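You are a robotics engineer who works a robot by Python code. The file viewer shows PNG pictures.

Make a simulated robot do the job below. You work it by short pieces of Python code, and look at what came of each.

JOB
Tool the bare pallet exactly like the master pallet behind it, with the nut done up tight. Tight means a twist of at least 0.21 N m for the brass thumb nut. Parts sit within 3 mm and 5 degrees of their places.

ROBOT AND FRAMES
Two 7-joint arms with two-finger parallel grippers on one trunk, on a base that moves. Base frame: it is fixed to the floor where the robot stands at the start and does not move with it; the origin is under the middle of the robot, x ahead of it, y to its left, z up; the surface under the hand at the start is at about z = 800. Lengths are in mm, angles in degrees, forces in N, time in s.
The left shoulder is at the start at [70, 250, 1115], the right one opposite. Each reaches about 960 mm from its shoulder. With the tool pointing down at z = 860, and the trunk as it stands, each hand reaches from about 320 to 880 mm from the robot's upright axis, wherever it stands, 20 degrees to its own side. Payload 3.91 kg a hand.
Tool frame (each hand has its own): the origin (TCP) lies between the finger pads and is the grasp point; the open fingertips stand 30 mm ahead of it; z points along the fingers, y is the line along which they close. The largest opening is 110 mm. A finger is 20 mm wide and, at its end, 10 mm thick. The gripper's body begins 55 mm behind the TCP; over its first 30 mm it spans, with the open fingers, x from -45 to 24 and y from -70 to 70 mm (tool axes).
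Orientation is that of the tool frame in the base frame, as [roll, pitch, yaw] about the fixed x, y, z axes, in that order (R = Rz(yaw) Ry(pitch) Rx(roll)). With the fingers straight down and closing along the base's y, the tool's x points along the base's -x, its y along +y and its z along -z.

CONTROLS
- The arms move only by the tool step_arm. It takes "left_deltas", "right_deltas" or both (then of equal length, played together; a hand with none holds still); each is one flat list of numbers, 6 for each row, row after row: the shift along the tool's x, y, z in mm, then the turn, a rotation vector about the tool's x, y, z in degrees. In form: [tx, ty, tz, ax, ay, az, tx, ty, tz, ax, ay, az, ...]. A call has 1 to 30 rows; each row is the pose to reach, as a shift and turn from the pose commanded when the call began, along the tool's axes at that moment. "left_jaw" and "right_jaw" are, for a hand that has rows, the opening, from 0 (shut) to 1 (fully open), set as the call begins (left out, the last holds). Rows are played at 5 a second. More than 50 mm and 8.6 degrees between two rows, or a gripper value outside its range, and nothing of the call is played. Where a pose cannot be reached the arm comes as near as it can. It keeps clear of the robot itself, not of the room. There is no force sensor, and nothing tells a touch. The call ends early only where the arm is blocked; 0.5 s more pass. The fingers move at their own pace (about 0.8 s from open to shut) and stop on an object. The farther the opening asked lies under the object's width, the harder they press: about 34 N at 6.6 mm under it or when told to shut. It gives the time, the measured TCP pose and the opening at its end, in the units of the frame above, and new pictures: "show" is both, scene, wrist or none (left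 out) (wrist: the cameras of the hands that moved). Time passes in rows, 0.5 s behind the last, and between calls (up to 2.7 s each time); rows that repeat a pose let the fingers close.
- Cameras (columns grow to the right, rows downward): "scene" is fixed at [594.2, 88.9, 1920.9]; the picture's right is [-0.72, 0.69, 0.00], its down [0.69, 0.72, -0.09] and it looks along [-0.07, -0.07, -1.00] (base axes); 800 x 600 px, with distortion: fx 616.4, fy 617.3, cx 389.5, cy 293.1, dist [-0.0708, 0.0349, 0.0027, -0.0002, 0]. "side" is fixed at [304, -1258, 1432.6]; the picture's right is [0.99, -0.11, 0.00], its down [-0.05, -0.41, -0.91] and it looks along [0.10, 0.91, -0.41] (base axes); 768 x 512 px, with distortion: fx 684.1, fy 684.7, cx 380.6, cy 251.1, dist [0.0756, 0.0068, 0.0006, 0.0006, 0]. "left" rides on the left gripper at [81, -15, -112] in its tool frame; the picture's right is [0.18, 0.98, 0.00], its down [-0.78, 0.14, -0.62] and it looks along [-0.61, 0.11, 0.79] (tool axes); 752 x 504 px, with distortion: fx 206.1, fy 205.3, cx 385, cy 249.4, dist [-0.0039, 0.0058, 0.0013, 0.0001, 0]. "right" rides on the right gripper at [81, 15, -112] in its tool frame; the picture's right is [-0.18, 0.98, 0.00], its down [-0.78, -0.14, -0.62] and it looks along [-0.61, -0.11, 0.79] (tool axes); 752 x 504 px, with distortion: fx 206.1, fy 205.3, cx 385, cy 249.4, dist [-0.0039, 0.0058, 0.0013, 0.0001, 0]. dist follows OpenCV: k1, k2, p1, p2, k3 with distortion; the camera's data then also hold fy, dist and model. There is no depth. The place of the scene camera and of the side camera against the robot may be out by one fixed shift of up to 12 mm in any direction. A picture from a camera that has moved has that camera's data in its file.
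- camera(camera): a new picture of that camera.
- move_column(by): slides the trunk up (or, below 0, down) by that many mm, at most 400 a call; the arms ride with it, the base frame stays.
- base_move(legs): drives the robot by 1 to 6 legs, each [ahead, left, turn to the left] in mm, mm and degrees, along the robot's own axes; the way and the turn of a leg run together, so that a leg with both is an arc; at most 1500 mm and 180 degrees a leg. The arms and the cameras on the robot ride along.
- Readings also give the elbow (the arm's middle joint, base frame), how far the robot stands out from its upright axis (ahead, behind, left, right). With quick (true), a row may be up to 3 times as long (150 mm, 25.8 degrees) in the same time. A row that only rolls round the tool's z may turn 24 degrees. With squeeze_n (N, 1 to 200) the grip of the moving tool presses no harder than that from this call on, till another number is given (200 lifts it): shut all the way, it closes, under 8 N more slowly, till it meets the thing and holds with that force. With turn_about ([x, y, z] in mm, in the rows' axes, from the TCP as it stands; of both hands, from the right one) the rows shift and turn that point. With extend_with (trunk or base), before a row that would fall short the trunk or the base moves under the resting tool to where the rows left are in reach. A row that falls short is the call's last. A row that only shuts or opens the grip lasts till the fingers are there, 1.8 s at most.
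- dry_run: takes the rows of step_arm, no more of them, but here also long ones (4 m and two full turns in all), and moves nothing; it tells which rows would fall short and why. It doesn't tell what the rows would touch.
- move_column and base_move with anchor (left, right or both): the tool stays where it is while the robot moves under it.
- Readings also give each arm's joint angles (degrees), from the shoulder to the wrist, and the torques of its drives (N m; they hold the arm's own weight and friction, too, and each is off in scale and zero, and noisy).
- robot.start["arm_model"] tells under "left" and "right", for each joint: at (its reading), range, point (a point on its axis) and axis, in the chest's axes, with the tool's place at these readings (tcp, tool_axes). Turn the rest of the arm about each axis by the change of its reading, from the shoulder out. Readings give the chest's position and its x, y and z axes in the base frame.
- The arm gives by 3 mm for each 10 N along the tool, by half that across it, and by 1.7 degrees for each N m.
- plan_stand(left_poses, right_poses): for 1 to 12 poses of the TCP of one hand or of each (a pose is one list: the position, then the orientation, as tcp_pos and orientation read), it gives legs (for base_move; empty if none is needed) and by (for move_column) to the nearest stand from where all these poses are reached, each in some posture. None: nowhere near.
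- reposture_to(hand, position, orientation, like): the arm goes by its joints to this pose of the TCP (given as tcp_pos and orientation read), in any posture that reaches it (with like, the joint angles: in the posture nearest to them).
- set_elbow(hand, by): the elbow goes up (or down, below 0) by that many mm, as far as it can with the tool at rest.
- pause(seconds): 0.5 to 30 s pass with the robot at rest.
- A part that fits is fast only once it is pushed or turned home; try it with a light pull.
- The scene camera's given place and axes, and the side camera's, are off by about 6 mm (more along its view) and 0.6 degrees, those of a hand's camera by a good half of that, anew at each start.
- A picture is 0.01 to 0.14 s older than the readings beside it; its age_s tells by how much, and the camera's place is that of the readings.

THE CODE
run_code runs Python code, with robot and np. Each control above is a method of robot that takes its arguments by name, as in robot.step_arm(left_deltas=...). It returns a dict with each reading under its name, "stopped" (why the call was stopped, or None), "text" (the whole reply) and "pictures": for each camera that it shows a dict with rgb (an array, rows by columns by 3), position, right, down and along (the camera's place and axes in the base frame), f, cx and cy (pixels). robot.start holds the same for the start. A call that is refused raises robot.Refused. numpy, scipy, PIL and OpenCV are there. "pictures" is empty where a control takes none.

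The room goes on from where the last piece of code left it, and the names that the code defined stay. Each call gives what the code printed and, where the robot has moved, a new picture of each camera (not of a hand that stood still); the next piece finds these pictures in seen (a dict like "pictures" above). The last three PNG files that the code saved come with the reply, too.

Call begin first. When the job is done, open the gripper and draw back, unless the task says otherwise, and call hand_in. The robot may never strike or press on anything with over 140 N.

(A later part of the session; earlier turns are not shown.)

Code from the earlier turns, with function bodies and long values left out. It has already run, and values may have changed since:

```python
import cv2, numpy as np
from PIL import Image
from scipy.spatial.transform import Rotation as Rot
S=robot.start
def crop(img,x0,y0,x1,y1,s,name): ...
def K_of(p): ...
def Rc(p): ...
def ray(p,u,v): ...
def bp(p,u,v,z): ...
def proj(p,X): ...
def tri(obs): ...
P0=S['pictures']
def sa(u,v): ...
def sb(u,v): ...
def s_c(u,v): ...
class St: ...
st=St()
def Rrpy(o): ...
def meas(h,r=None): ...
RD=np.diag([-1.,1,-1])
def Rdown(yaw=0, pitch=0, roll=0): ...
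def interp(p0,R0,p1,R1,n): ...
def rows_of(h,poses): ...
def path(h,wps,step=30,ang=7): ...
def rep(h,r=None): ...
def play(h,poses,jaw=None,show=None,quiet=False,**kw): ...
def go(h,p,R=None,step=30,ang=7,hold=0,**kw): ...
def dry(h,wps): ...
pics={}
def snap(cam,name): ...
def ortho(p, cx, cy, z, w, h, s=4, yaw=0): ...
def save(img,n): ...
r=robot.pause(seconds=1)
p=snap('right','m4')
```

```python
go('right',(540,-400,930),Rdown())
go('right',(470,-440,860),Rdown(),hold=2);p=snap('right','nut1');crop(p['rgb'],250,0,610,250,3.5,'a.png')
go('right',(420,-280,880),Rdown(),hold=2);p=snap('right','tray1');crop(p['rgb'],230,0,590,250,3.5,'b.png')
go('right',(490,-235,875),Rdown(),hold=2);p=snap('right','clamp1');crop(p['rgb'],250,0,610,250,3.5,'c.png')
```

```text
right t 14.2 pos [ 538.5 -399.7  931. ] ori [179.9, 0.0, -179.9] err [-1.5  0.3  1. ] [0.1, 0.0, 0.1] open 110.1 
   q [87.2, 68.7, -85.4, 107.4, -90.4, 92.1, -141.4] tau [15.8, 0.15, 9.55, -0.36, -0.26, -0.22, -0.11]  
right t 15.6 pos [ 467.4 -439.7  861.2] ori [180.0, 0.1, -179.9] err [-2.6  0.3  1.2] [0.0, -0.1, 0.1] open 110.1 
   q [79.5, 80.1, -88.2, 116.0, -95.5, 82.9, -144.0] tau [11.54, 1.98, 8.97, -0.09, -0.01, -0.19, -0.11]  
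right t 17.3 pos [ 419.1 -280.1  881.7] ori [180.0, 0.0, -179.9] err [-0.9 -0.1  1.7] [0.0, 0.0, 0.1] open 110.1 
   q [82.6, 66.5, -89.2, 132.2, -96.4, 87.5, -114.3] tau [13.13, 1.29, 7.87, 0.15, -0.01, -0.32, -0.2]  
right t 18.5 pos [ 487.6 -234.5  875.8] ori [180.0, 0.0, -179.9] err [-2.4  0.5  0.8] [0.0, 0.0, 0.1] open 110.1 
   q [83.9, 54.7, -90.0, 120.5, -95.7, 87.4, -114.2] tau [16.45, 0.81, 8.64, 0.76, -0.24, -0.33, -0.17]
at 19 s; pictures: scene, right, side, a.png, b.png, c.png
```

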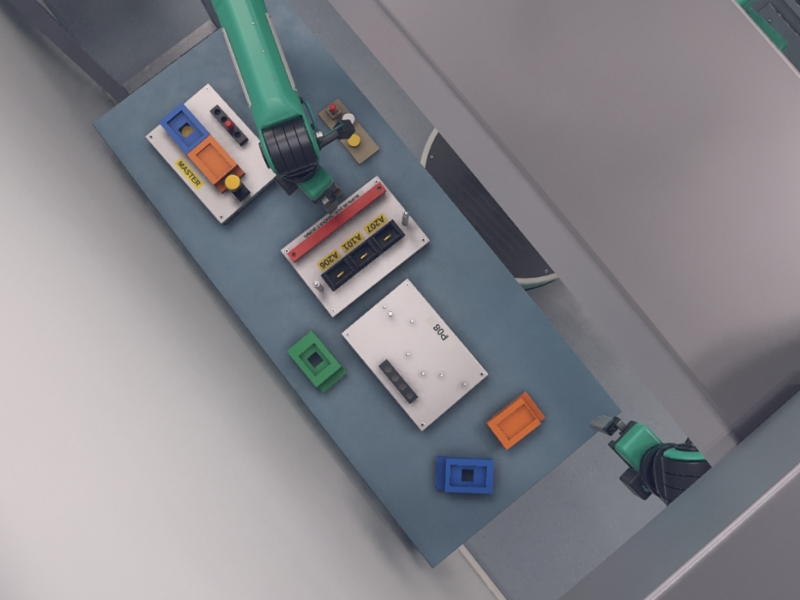

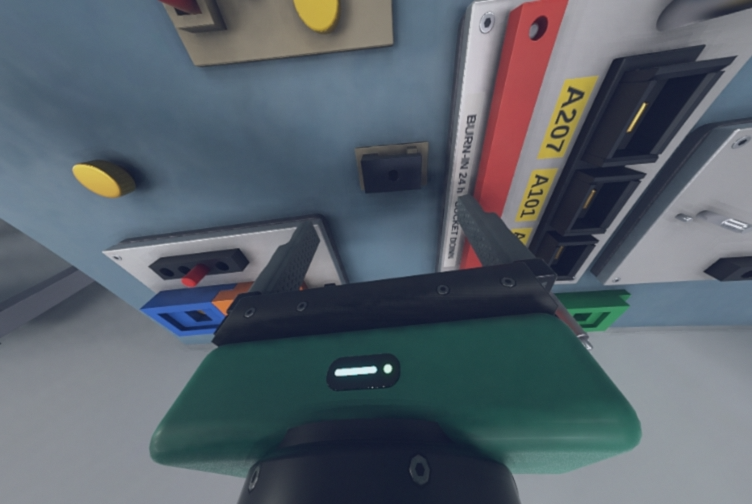

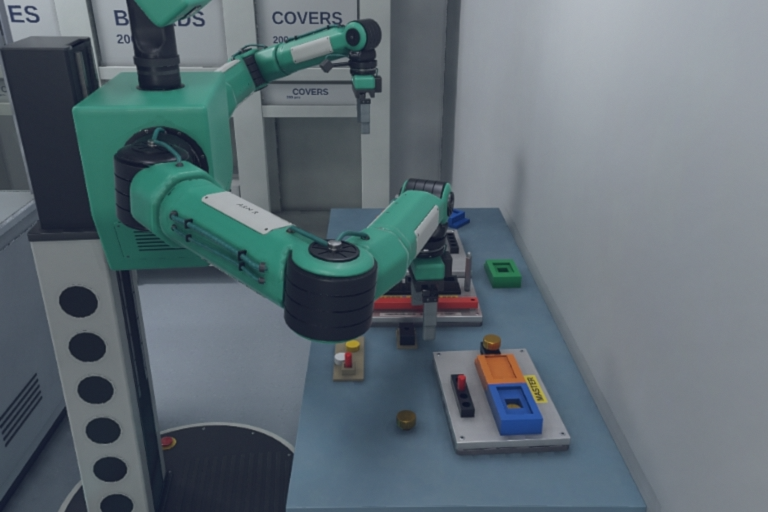

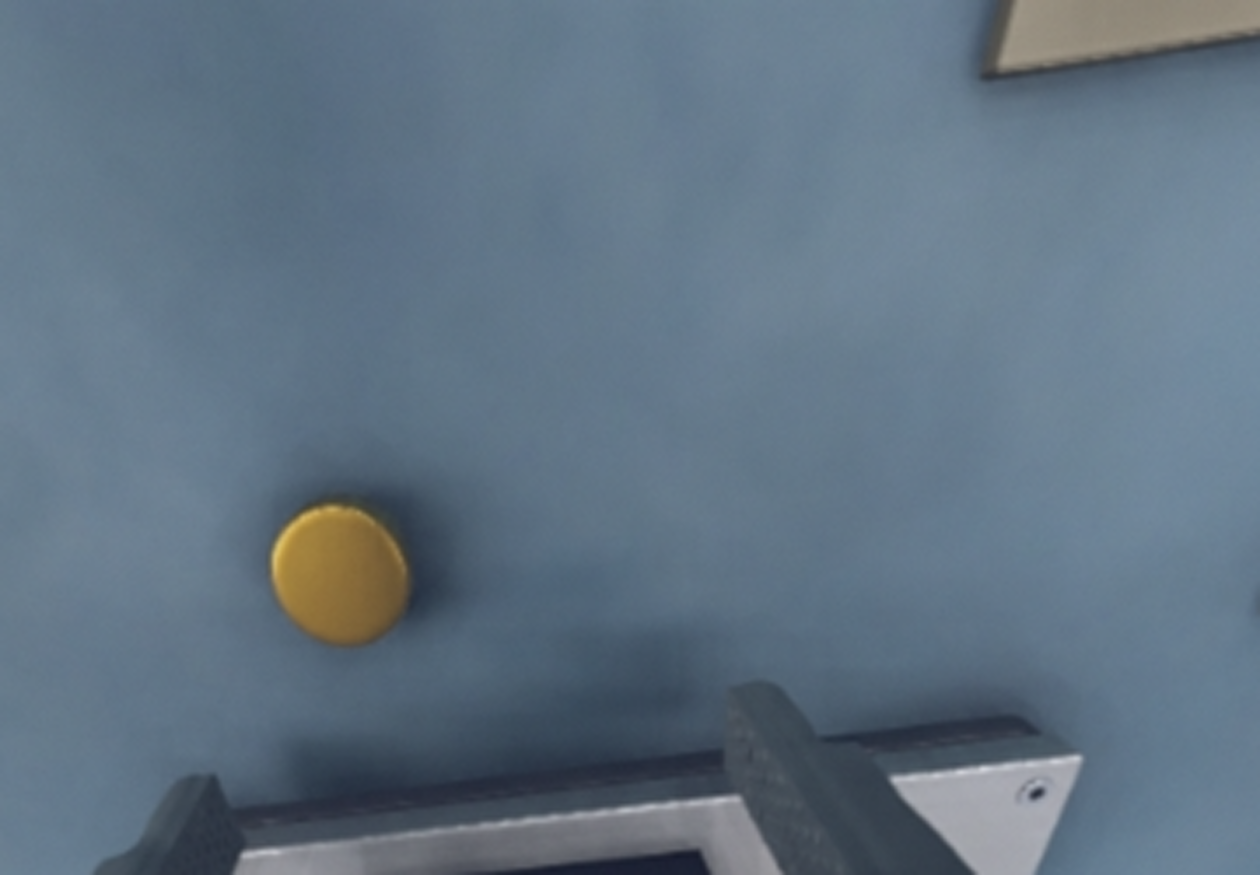

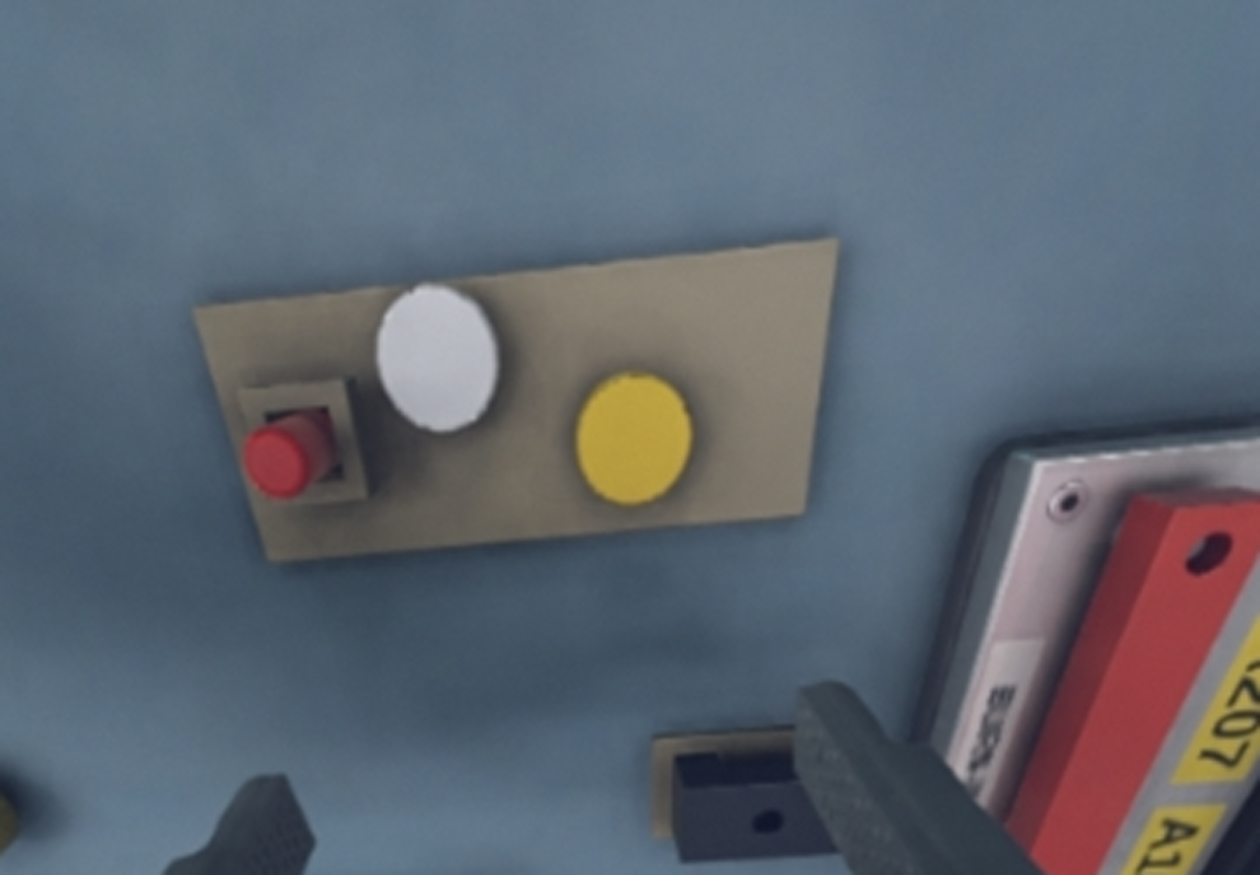

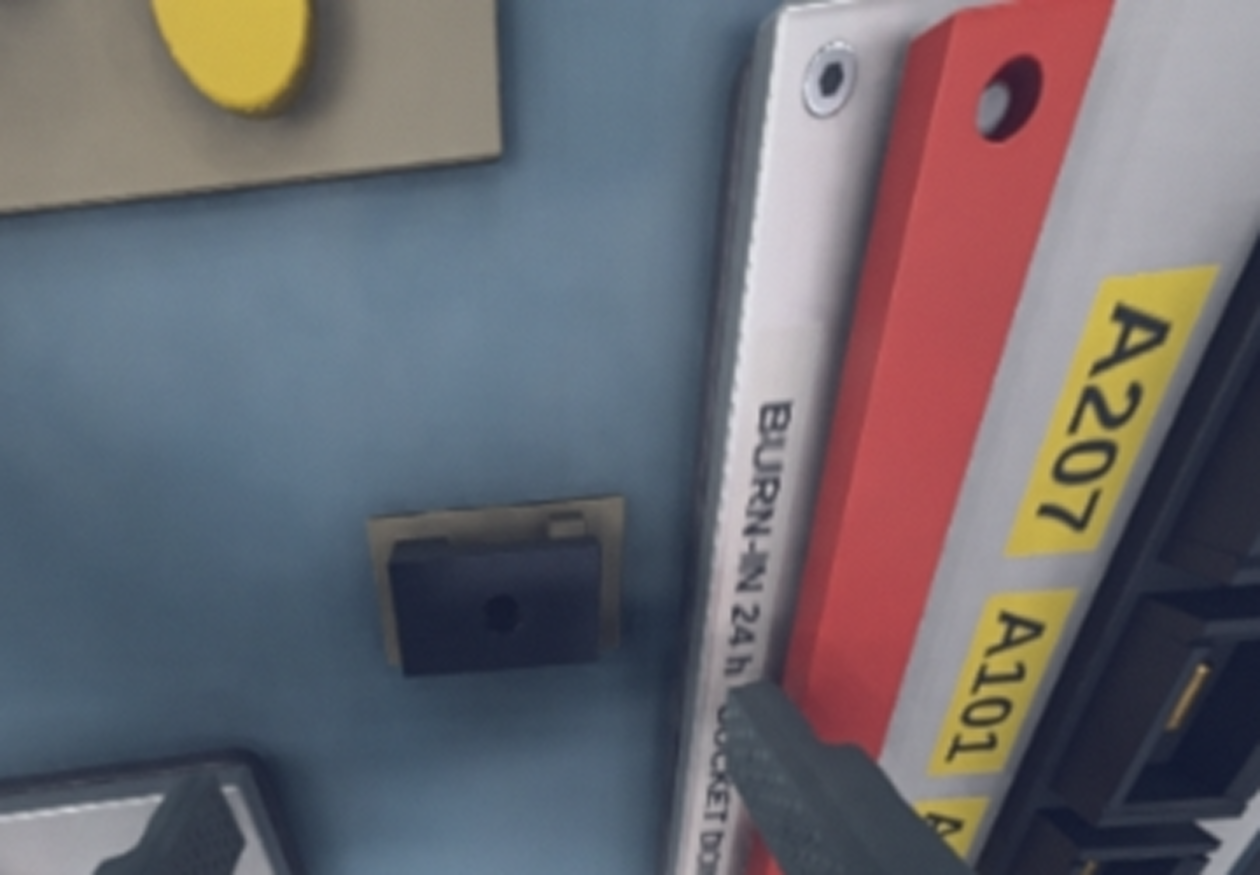

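```python
go('right',(490,-235,960),Rdown())
for w in [((560,110,950),Rdown()),((560,110,930),Rdown(60)),((560,110,930),Rdown(90)),((560,110,930),Rdown(-45)),((560,110,930),Rdown(140)),((560,110,930),Rdown(-90))]:
    dry('right',[((560,110,950),Rdown()),w])
go('right',(560,110,960),Rdown())
go('right',(560,120,900),Rdown(),hold=2);p=snap('right','rb1');crop(p['rgb'],200,0,560,250,3.5,'a.png')
```

```text
right t 19.6 pos [ 487.7 -233.6  961.3] ori [180.0, 0.1, -179.9] err [-2.3  1.4  1.3] [0.0, -0.1, 0.1] open 110.1 
   q [91.6, 54.5, -85.2, 120.8, -86.3, 94.6, -113.6] tau [17.03, -0.79, 9.0, -2.11, -0.01, -0.22, -0.21]  
every row is in reach
every row is in reach
right hand would fall short: row 2 (row 2: joint 7 at its end (1 is at the shoulder); short by 4.0 mm and 18.0 degrees; another posture of the arm reaches the last pose; with extend_with the robot looks for a place from which the rows are in reach)
every row is in reach
right hand would fall short: row 2 (row 2: joint 7 at its end (1 is at the shoulder); short by 10.0 mm and 68.0 degrees; another posture of the arm reaches the last pose; with extend_with the robot looks for a place from which the rows are in reach)
every row is in reach
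right t 22.6 pos [560.2 109.9 958.9] ori [180.0, 0.0, -179.9] err [ 0.2 -0.1 -1.1] [0.0, 0.0, 0.1] open 110.1 
   q [92.6, 3.0, -86.8, 82.5, -88.1, 93.5, -100.5] tau [23.41, 0.15, 9.77, -0.79, -0.23, -0.33, -0.12]  
right t 24.4 pos [559.  120.2 899.8] ori [180.0, 0.0, -179.9] err [-1.   0.2 -0.2] [0.0, 0.0, 0.1] open 110.1 
   q [88.2, 1.8, -90.2, 81.4, -91.9, 89.3, -100.5] tau [23.71, -0.38, 9.41, -0.01, -0.08, -0.29, -0.2]
at 24 s; pictures: scene, right, side, a.png
```

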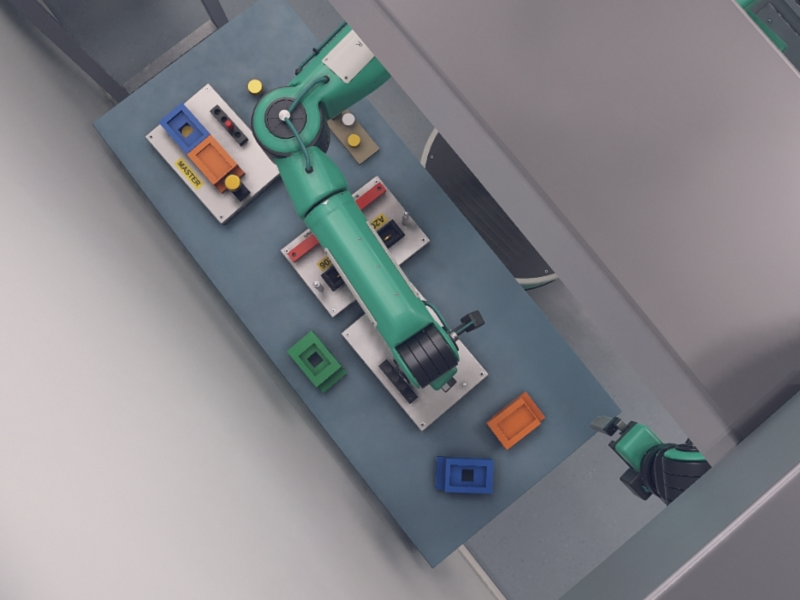

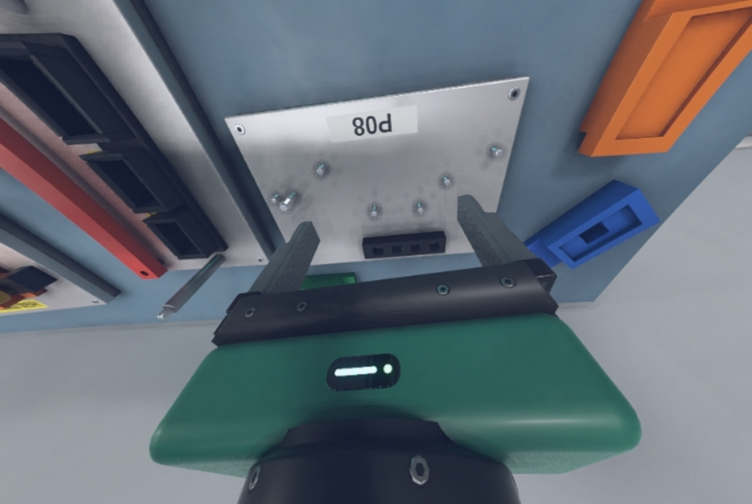

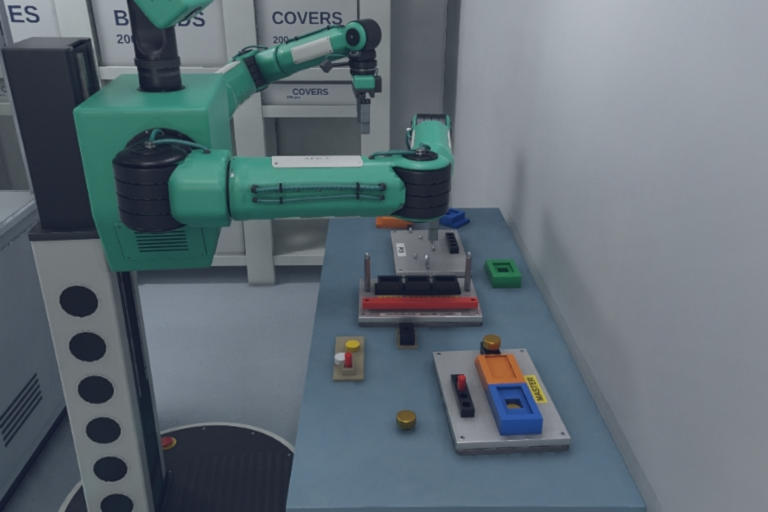

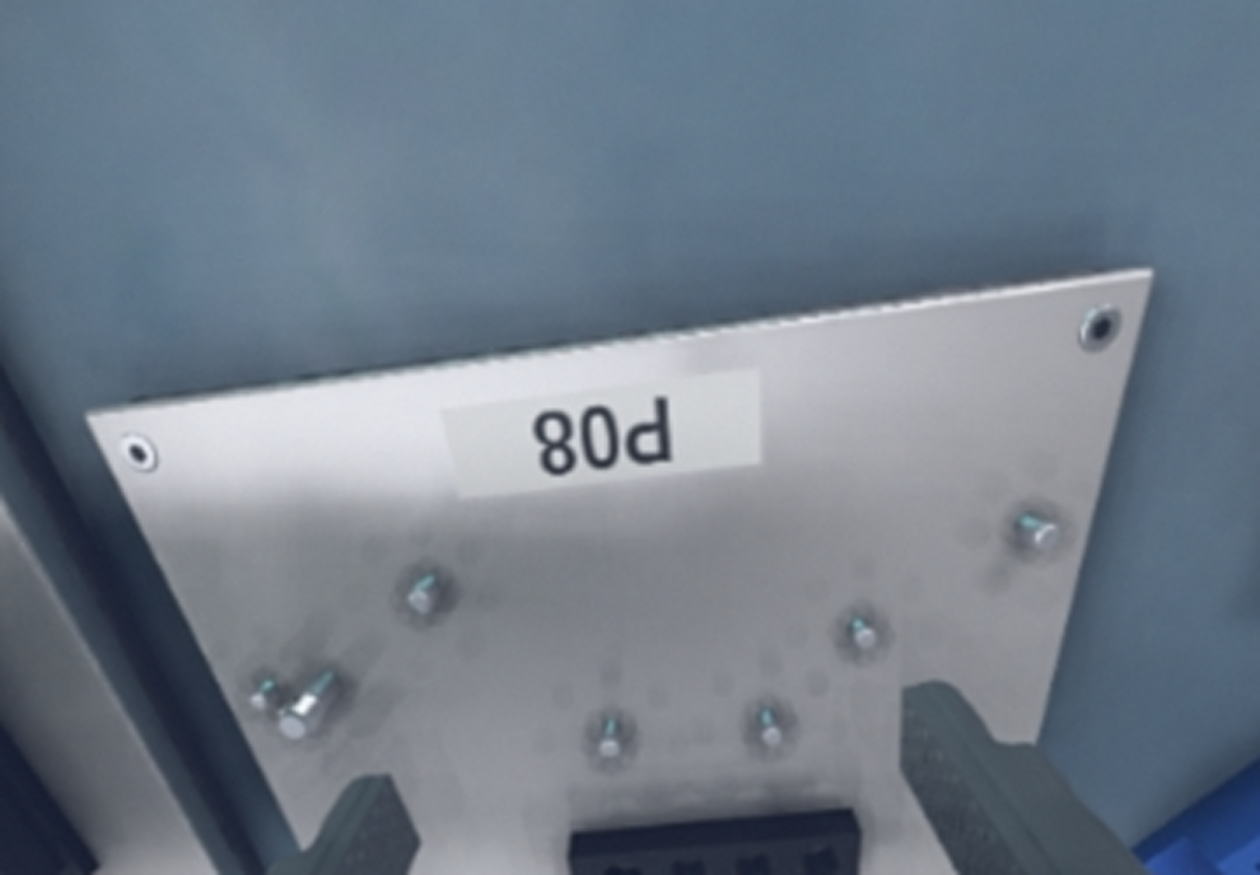

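```python
C=np.array([565,120,0.])
def viewpose(yaw,z,fwd,side=0,pitch=0):
    a=np.radians(yaw);f=np.array([np.cos(a),np.sin(a),0]);l=np.array([-np.sin(a),np.cos(a),0])
    return C+f*fwd+l*side+[0,0,z],Rdown(yaw,pitch)
ims=[]
for i,a in enumerate([(0,895,55,0),(50,915,35,0),(-45,915,35,0),(-90,925,45,0),(-135,915,40,0),(-180,900,45,0),(-180,905,0,0,15),(-90,915,-10,0,15),(0,900,0,0,15),(0,930,20,0,-12)]):
    go('right',*viewpose(*a),hold=3,quiet=True);p=snap('right','rc%d'%i);print(i,st.last['right_tcp_pos'],st.last['right_joint angles'],st.last['right_elbow'])
    ims.append(p['rgb'][:300,100:700])
save(np.vstack([np.hstack(ims[i:i+2]) for i in range(0,10,2)]),'a.png')
```

```text
0 [620.3, 119.3, 894.5] [88.0, -1.0, -90.3, 68.8, -91.9, 88.9, -110.3] [470.7, -224.9, 1093.3]
1 [588.9, 146.6, 914.6] [89.8, -3.2, -89.7, 71.7, -90.5, 90.2, -155.2] [467.6, -211.6, 1106.2]
2 [588.7, 94.9, 915.3] [89.7, 4.1, -89.7, 79.2, -90.6, 90.3, -59.7] [468.4, -258.2, 1105.9]
3 [564.7, 75.3, 926.2] [90.4, 8.0, -89.0, 86.9, -90.0, 91.2, -11.1] [470.5, -285.0, 1113.4]
4 [535.3, 91.4, 914.5] [89.5, 6.4, -89.5, 89.9, -90.8, 90.6, 38.8] [470.1, -274.2, 1106.9]
5 [520.5, 119.8, 899.8] [88.0, 2.9, -90.1, 89.1, -92.4, 89.6, 86.2] [470.6, -246.6, 1093.9]
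6 [565.7, 119.4, 906.0] [86.0, -0.7, -86.6, 70.2, -81.0, 96.5, 71.7] [470.7, -224.8, 1081.5]
7 [565.2, 130.5, 915.2] [92.2, -7.3, -94.8, 70.6, -89.6, 100.6, -12.3] [463.7, -178.8, 1122.5]
8 [564.8, 119.9, 900.2] [93.7, 2.2, -98.2, 89.4, -101.3, 81.5, -91.1] [469.3, -244.3, 1137.3]
9 [584.2, 120.6, 931.4] [90.6, -1.4, -90.1, 67.8, -78.3, 94.3, -110.2] [471.2, -220.0, 1114.0]
at 47 s; pictures: scene, right, side, a.png
```

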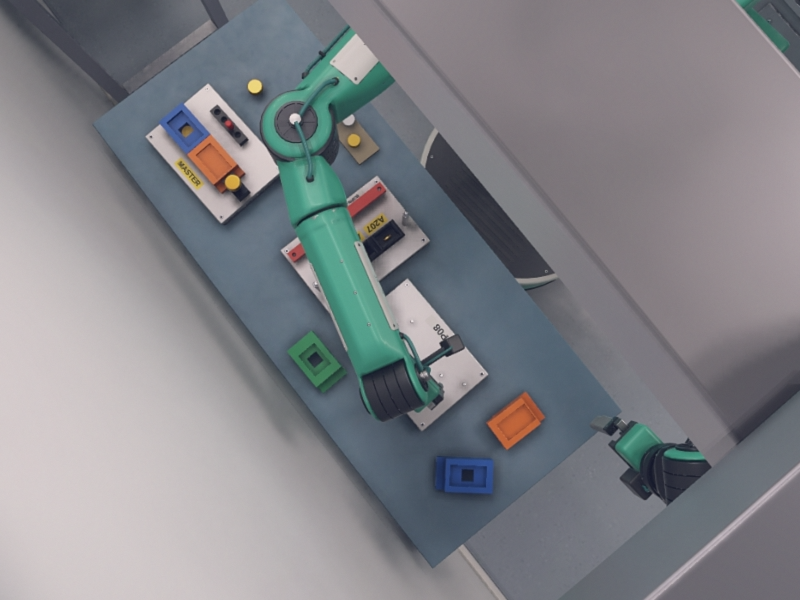

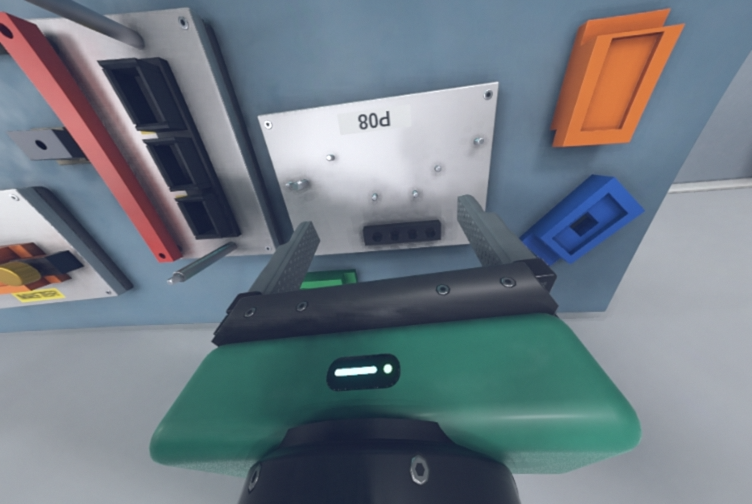

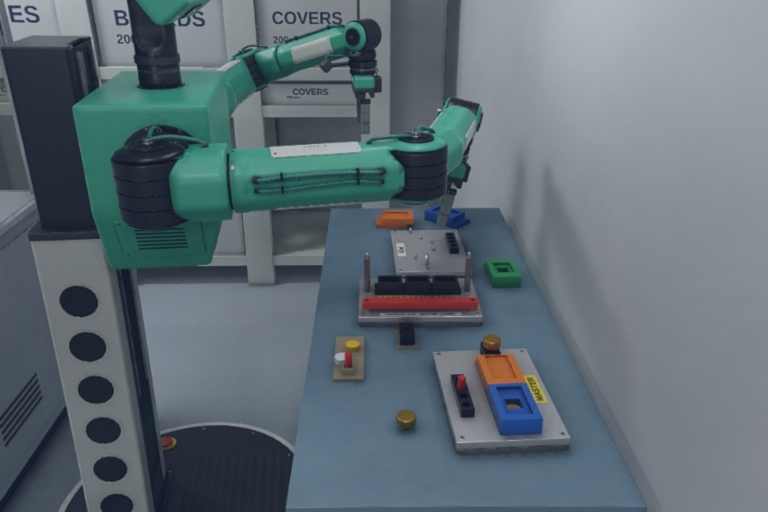

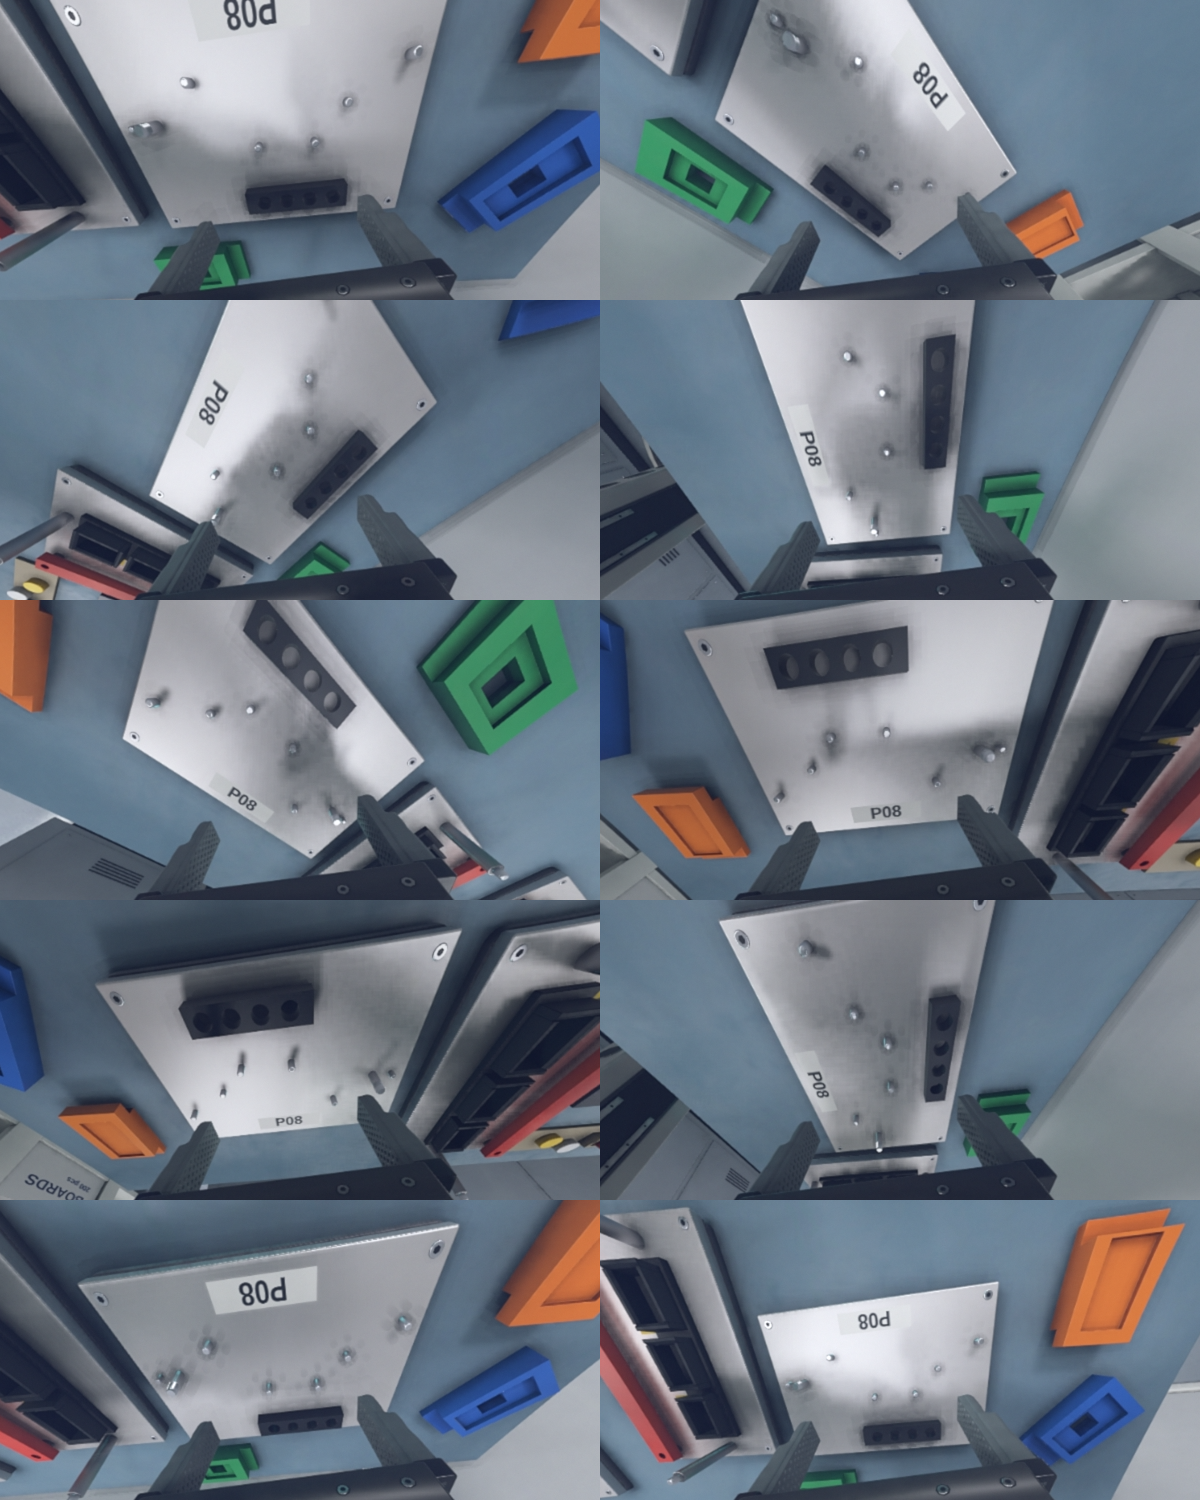

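```python
go('right',(560,100,980),Rdown(),quiet=True)
go('right',(480,-280,980),Rdown())
go('left',(540,200,980),Rdown())
ims=[]
for i,a in enumerate([(0,900,10,0),(0,895,50,0),(-50,915,30,0),(45,915,25,0),(90,925,20,0),(135,915,25,0),(180,900,35,0),(180,905,0,0,15),(90,915,-20,0,15),(0,900,0,0,15)]):
    go('left',*viewpose(*a),hold=3,quiet=True);p=snap('left','lc%d'%i);print(i,st.last['left_tcp_pos'],st.last['left_joint angles'],st.last['left_elbow'])
    ims.append(p['rgb'][:300,100:700])
    if st.last['stopped']:break
save(np.vstack([np.hstack(ims[i:i+2]) for i in range(0,len(ims)-1,2)]),'a.png')
```

```text
right t 51.3 pos [ 479.7 -279.6  979.9] ori [-180.0, 0.1, 179.8] err [-0.3  0.4 -0.1] [-0.0, -0.1, -0.2] open 110.1 
   q [99.2, 61.5, -90.0, 121.8, -82.3, 94.4, -119.3] tau [14.99, -2.02, 8.31, -2.71, -0.24, -0.19, -0.11]  
left t 53.6 pos [535.5 198.  980.4] ori [179.9, -0.2, -179.9] err [-4.5 -2.   0.4] [0.1, 0.2, 0.1] open 110.0 
   q [94.9, 46.2, -86.6, 111.1, 95.6, -95.4, 65.3] tau [20.34, -1.07, 9.01, -0.99, -0.34, -0.42, -0.01]  
0 [571.8, 122.2, 900.9] [89.8, 34.3, -91.2, 102.5, 89.4, -88.7, 68.2] [413.4, 456.6, 1102.2]
1 [610.9, 123.0, 894.1] [89.0, 31.7, -90.9, 94.4, 89.0, -88.6, 62.8] [421.2, 441.9, 1095.0]
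2 [582.3, 100.2, 916.5] [90.7, 30.6, -90.4, 99.2, 90.4, -89.8, 18.4] [423.6, 434.2, 1107.2]
3 [580.8, 139.5, 914.7] [88.8, 36.0, -89.2, 101.7, 88.9, -90.1, 110.6] [403.9, 467.0, 1106.0]
4 [564.0, 142.7, 925.0] [88.5, 37.3, -87.9, 105.0, 89.2, -91.5, 157.4] [398.7, 476.9, 1108.6]
5 [552.5, 138.2, 919.2] [131.0, 17.4, -146.2, 106.6, 128.6, -47.4, 173.2] [371.0, 357.9, 1355.4]
6 [552.7, 138.0, 919.6] [131.2, 17.0, -146.6, 106.5, 129.2, -47.2, 173.3] [372.2, 356.5, 1352.3]
7 [571.6, 111.0, 925.5] [126.6, 7.4, -143.6, 94.0, 133.9, -65.0, 172.2] [400.0, 288.5, 1335.7]
8 [553.7, 98.8, 935.4] [119.7, 22.6, -124.3, 110.3, 95.6, -66.5, 111.2] [402.7, 390.3, 1291.7]
9 [570.7, 110.5, 921.4] [110.3, 35.8, -117.0, 108.1, 100.4, -56.2, 7.8] [388.6, 467.6, 1221.4]
at 76 s; pictures: scene, right, left, side, a.png
```

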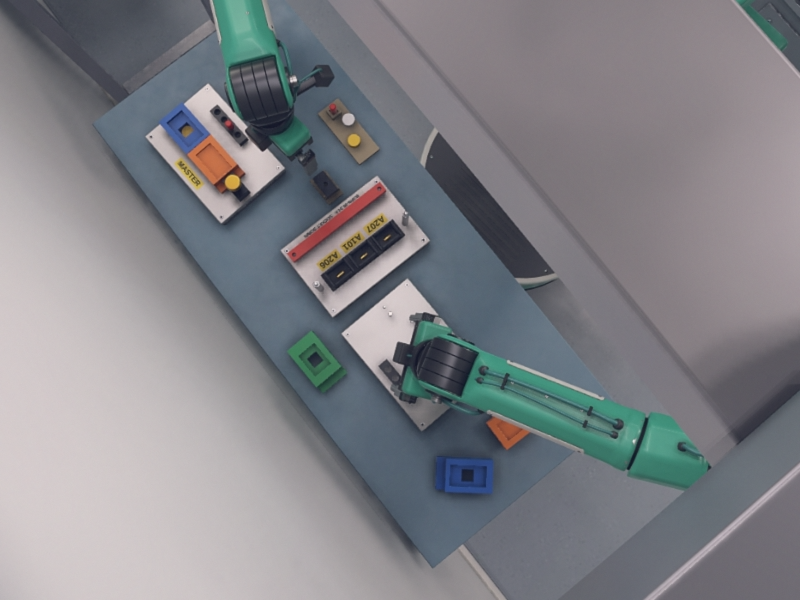

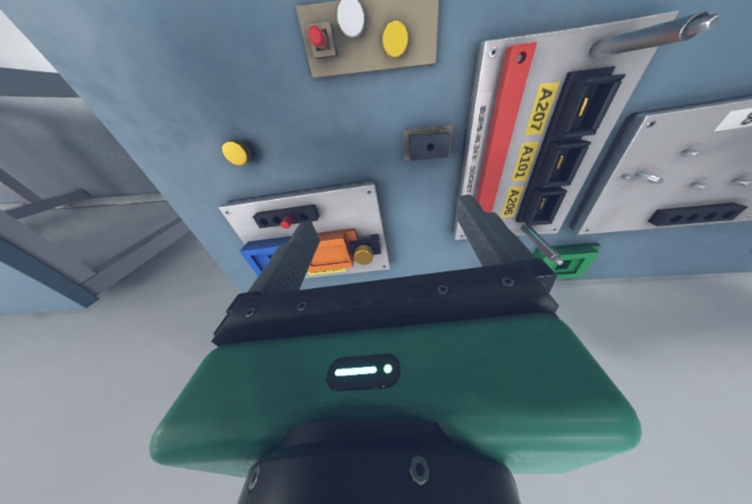

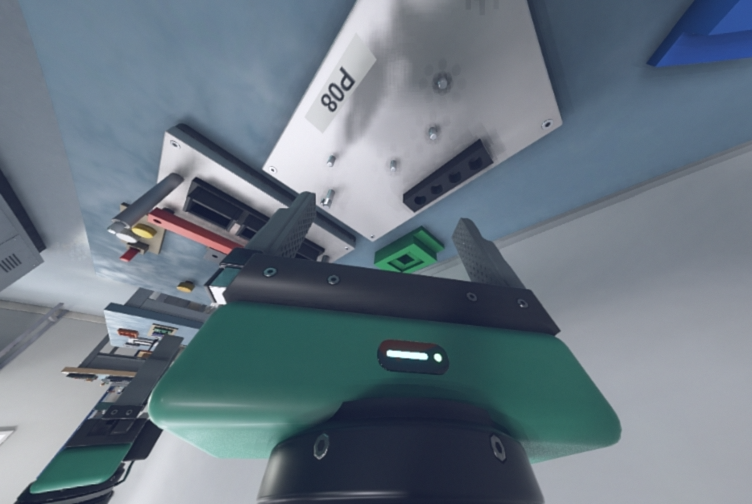

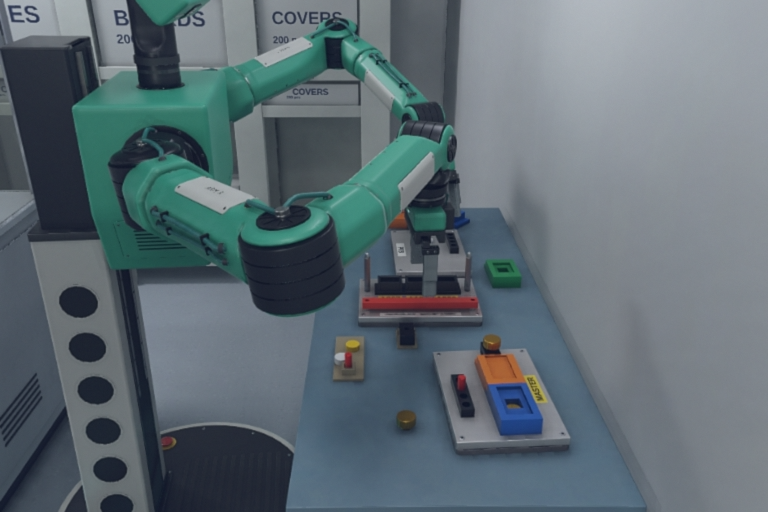

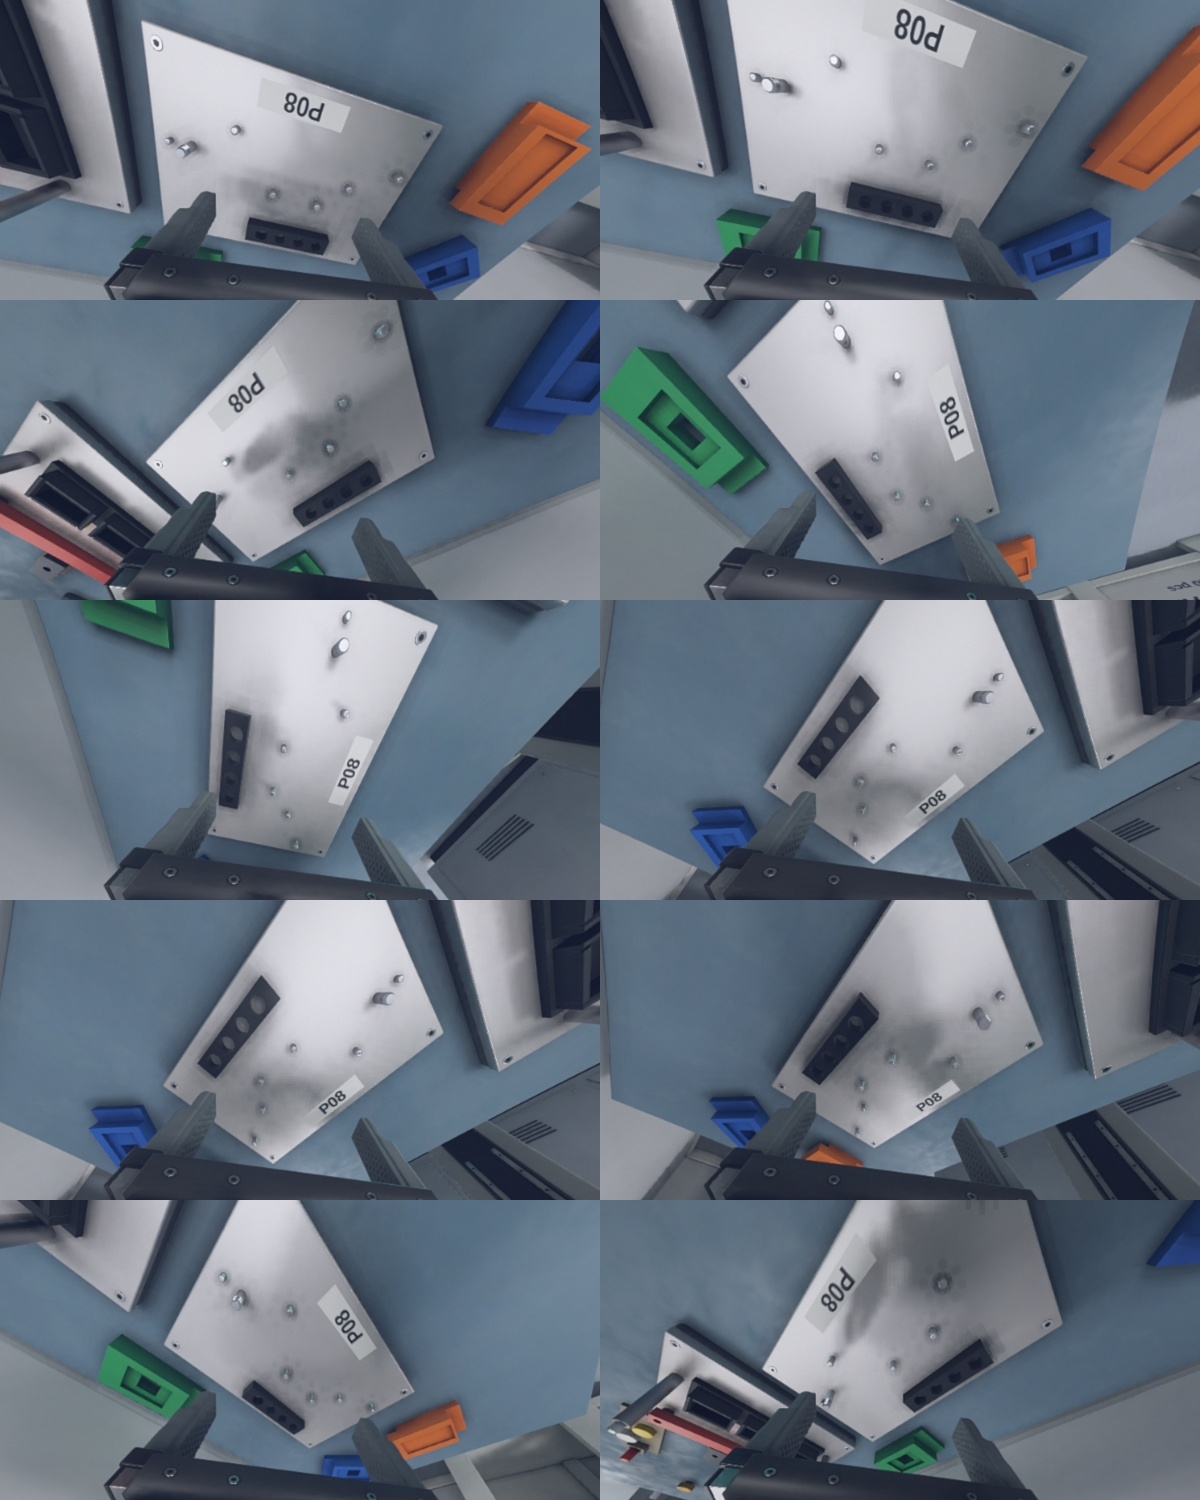

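```python
print(st.last['text']);print([k for k in st.last])
def play(h,poses,jaw=None,show=None,quiet=False,check=True,**kw):
    r=None
    for i in range(0,len(poses),30):
        ch=poses[i:i+30];a={h+'_deltas':rows_of(h,ch)}
        if check:
            t=robot.dry_run(**a)['text']
            if 'every row is in reach' not in t: raise RuntimeError(t)
        if jaw is not None:a[h+'_jaw']=float(np.clip(jaw/110.,0,1))
        if show and i+30>=len(poses):a['show']=show
        r=robot.step_arm(**a,**kw);st.last=r
        p,R=meas(h)
        bad=np.linalg.norm(p-ch[-1][0])>15 or np.degrees(Rot.from_matrix(R.T@ch[-1][1]).magnitude())>5
        if r['stopped'] or bad or 'short' in r['text']:
            st.cmd[h]=meas(h);raise RuntimeError('STOPPED '+r['text'])
        st.cmd[h]=ch[-1]
    if not quiet:rep(h)
    return r
def resync(h):
    # take the measured pose as the commanded one (free air only)
    st.cmd[h]=meas(h)
resync('left')
go('left',st.cmd['left'][0]+[0,0,40],None)
go('left',(600,300,960),Rdown(),hold=3)
```

```text
clock: 75.9
left_tcp_pos: [570.7, 110.5, 921.4]
left_orientation: [-178.9, 15.0, 120.9]
left_opening: 110.0
left_joint angles: [110.3, 35.8, -117.0, 108.1, 100.4, -56.2, 7.8]
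left_joint torques: [22.25, -1.95, 8.81, -2.34, -0.34, -0.22, -0.06]
left_elbow: [388.6, 467.6, 1221.4]
right_tcp_pos: [477.9, -281.5, 979.7]
right_orientation: [-180.0, 0.1, 179.8]
right_opening: 110.1
right_joint angles: [96.9, 61.6, -88.3, 122.1, -83.4, 94.7, -119.0]
right_joint torques: [15.27, -1.59, 8.49, -2.59, -0.13, -0.29, -0.21]
right_elbow: [275.8, -593.5, 1138.8]
left joints allow a turn about the tool's z of: [180.0, -180.0]
trunk travel left (down, up): [-548.0, 392.0]
robot x, y, heading: [1.7, -2.4, -0.1]
stands out: [638.0, 290.0, 549.0, 665.0]
chest position: [3.2, -1.1, 1112.4]
chest axes: [[1.0, 0.0, -0.0037], [0.0, 1.0, 0.0007], [0.0037, -0.0007, 1.0]]
['stopped', 'text', 'clock', 'left_tcp_pos', 'left_orientation', 'left_opening', 'left_joint angles', 'left_joint torques', 'left_elbow', 'right_tcp_pos', 'right_orientation', 'right_opening', 'right_joint angles', 'right_joint torques', 'right_elbow', "left joints allow a turn about the tool's z of", 'trunk travel left (down, up)', 'robot x, y, heading', 'stands out', 'chest position', 'chest axes', 'pictures']
left t 76.8 pos [571.1 112.  959.3] ori [-179.0, 15.0, 120.9] err [ 0.4  1.5 -2.1] [0.05, -0.08, 0.03] open 110.0 
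   q [113.7, 36.4, -115.2, 108.2, 104.3, -59.5, 6.6] tau [21.14, -2.17, 8.39, -2.78, -0.23, -0.13, -0.09]  
left t 79.2 pos [599.9 299.3 958.2] ori [179.8, -0.1, 180.0] err [-0.1 -0.7 -1.8] [0.2, 0.1, -0.0] open 110.0 
   q [118.6, 47.6, -124.1, 99.1, 107.1, -75.7, 43.6] tau [21.1, -5.32, 8.73, -2.29, -0.33, -0.45, -0.13]
at 79 s; pictures: scene, left, side
```

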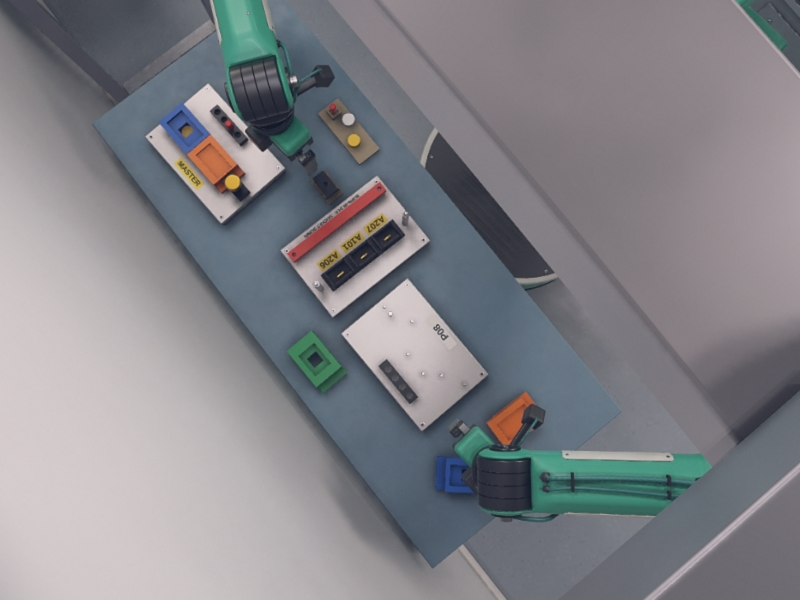

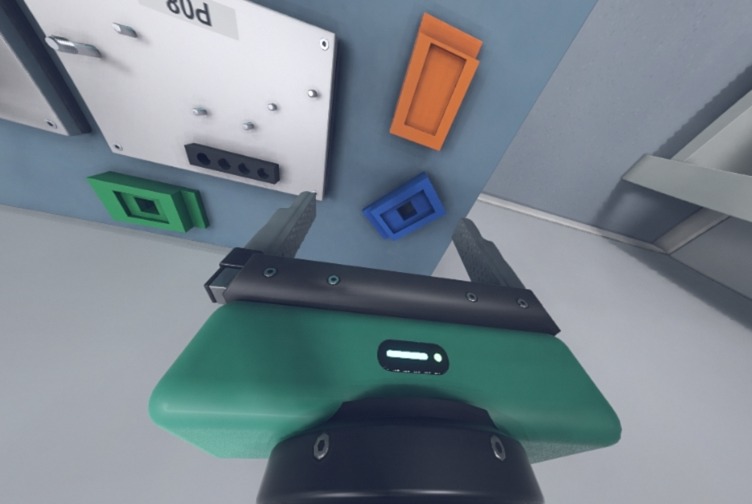

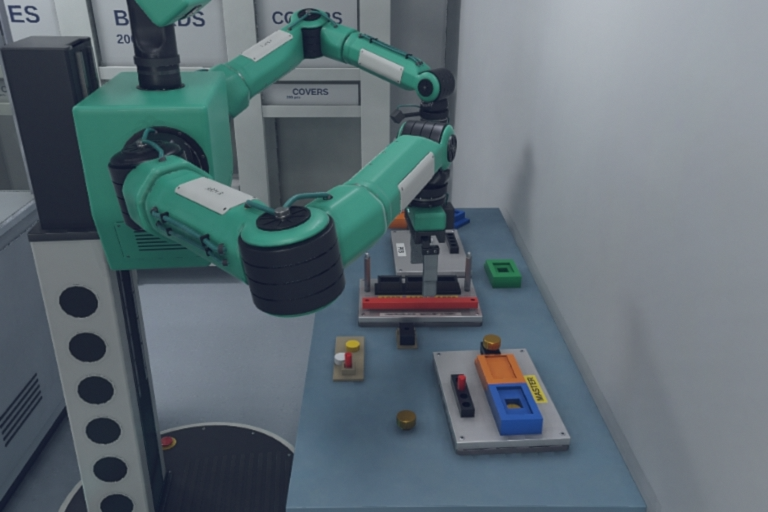

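```python
pics['l_far']=dict(seen['left']);pics['l_far']['hand']='left';pics['l_far']['tcp']=meas('left')
print('shelf foot',bp(seen['left'],655,250,0),bp(seen['left'],478,198,0))
def P(n,i,u,v): return (pics[n],u,v)
# rough screw places from the hand views
print(tri([(pics['rb1'],240,129.5),(pics['rc0'],172,15),(pics['rc8'],200.5,98.5),(pics['rc4'],410,252)]))
print(tri([(pics['rb1'],514,93.5),(pics['rc8'],535.5,49),(pics['rc4'],234,137),(pics['rc5'],290,228)]))
print(tri([(pics['rc0'],277,221),(pics['rc1'],228,119),(pics['rc4'],511.5,162),(pics['rc6'],540,52)]))
print(tri([(pics['rc0'],489,201),(pics['rc2'],521.5,104.5),(pics['rc5'],206,47),(pics['rc6'],217,99)]))
print(tri([(pics['lc0'],256,43),(pics['lc4'],520.5,38),(pics['lc5'],531,131)]))
print(tri([(pics['lc0'],528,134),(pics['lc1'],567.5,69),(pics['lc3'],490,211),(pics['lc5'],374,258)]))
```

```text
shelf foot [1029.2 2187.     0. ] [891.7 880.7   0. ]
(array([483.2,  14.1, 820.5]), [array([-0.1, -1.6]), array([2.3, 2.5]), array([3.1, 0.6]), array([0.9, 1.6])])
(array([498.9, 229. , 818.3]), [array([ 0.2, -1.1]), array([2.6, 0.5]), array([2.3, 0.4]), array([-0.1,  0.1])])
(array([626.9,   1.9, 816.3]), [array([ 0.4, -0.4]), array([2.2, 1.5]), array([0.6, 1.7]), array([ 1.5, -1.7])])
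(array([642.3, 219. , 818.4]), [array([-0.2,  0. ]), array([0.9, 0.4]), array([0.2, 2.1]), array([ 0.8, -0.8])])
(array([481.6,  13.5, 812.2]), [array([-4.5, -3. ]), array([-1.4,  1.1]), array([-2.2,  1.1])])
(array([498.3, 228.4, 818.5]), [array([-1.8, -1.8]), array([-2.9,  1.1]), array([-0.3,  0.1]), array([-1.2,  2.1])])
at 79 s; pictures: none, as the robot has not moved
```

```python
from scipy import ndimage as ndi
SCR={'B1':[483,14,818],'B2':[499,229,818],'B3':[627,2.5,818],'B4':[642.5,218,818]}
for n,a in {'F1':sb(373,76),'F2':sb(536,280),'F3':sb(222,526),'F4':sb(58,318),'M1':sa(345,131),'M2':sa(95,346),'M3':sa(410,707),'M4':sa(667,484)}.items():
    SCR[n]=list(bp(P0['scene'],*a,806)+[-2,-5,12])
SCR={k:np.array(v,float) for k,v in SCR.items()};print(SCR)
def gmask(h):
    m=np.zeros((504,752),np.uint8)
    if h=='right': pts=[(150,504),(150,440),(210,340),(235,290),(250,285),(270,248),(298,218),(314,218),(322,240),(305,285),(478,262),(455,220),(455,192),(475,192),(500,210),(535,255),(560,268),(562,315),(645,420),(645,504)]
    else: pts=[(145,504),(145,400),(205,295),(202,280),(228,248),(245,243),(275,205),(300,188),(319,190),(319,222),(297,256),(465,280),(450,235),(456,214),(472,215),(500,242),(525,285),(545,290),(565,335),(625,425),(625,504)]
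    cv2.fillPoly(m,[np.array(pts,np.int32)],1);return cv2.dilate(m,np.ones((7,7),np.uint8))
GM={h:gmask(h) for h in('left','right')}
def det_screw(p,X,rad=9):
    if ((X-p['position'])@Rc(p))[2]<30:return None
    uv=proj(p,X)[0]
    if not(8<uv[0]<744 and 8<uv[1]<496) or GM[p['hand']][int(uv[1]),int(uv[0])]:return None
    J=np.array([proj(p,X+[1,0,0])[0]-uv,proj(p,X+[0,1,0])[0]-uv]);sv=np.linalg.svd(J)[1]
    if sv[1]<0.55:return None
    s=6;W=2*(rad+6);im=ortho(p,X[0],X[1],X[2],W,W,s);g=im.astype('f4').mean(2)
    yy,xx=np.mgrid[-24:25,-24:25];rr=np.hypot(xx,yy)/s
    k=(rr<1.5)/(rr<1.5).sum()-((rr>2.3)&(rr<3.6))/((rr>2.3)&(rr<3.6)).sum()
    # worst sector of the ring must be brighter than the centre
    c=cv2.filter2D(g,-1,((rr<1.3)/(rr<1.3).sum()).astype('f4'));an=np.arctan2(yy,xx);mn=None
    for j in range(6):
        m=((rr>2.3)&(rr<3.6)&(np.cos(an-j*np.pi/3)>0.8));v=cv2.filter2D(g,-1,(m/m.sum()).astype('f4'));mn=v if mn is None else np.minimum(mn,v)
    sc=mn-c;Y,Xx=np.mgrid[:g.shape[0],:g.shape[1]];sc[np.hypot(Y-W*s/2,Xx-W*s/2)>rad*s]=-999
    y,x=np.unravel_index(sc.argmax(),sc.shape);q=sc.max()
    if q<12:return None
    for it in range(3):
        d=np.hypot(Y-y,Xx-x)/s;th=(c[int(round(y)),int(round(x))]*0.4+0.6*mn[int(round(y)),int(round(x))]);w=np.clip(th-g,0,None)*(d<2.7)
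        y,x=(w*Y).sum()/w.sum(),(w*Xx).sum()/w.sum()
    Xw=np.array([X[0]+(y+.5)/s-W/2,X[1]+(x+.5)/s-W/2,X[2]])
    im=im.copy();cv2.drawMarker(im,(int(round(x)),int(round(y))),(255,0,0),cv2.MARKER_CROSS,8,1)
    return proj(p,Xw)[0],q,im
def detect_all(names,getp=lambda n:pics[n],rad=9):
    obs=[];tiles=[]
    for n in names:
        p=getp(n)
        for k,X in SCR.items():
            d=det_screw(p,X,rad)
            if d is None:continue
            obs.append((n,k,d[0]));t=cv2.resize(d[2],(110,110));cv2.putText(t,n+' '+k,(1,10),0,.35,(255,255,0),1);tiles.append(t)
    while len(tiles)%12:tiles.append(np.zeros((110,110,3),np.uint8))
    save(np.vstack([np.hstack(tiles[i:i+12]) for i in range(0,len(tiles),12)]),'a.png');return obs
names=[n for n in pics if 'hand' in pics[n]]
obs=detect_all(names);print(len(obs))
```

```text
{'B1': array([483.,  14., 818.]), 'B2': array([499., 229., 818.]), 'B3': array([627. ,   2.5, 818. ]), 'B4': array([642.5, 218. , 818. ]), 'F1': array([ 392.9, -159. ,  818. ]), 'F2': array([407.1, -20.6, 818. ]), 'F3': array([614.2, -40.9, 818. ]), 'F4': array([ 601.5, -179.8,  818. ]), 'M1': array([ 499.9, -515.7,  818. ]), 'M2': array([ 638.5, -519.5,  818. ]), 'M3': array([ 646.1, -310.9,  818. ]), 'M4': array([ 506. , -306.2,  818. ])}
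74
at 79 s; pictures: a.png
```

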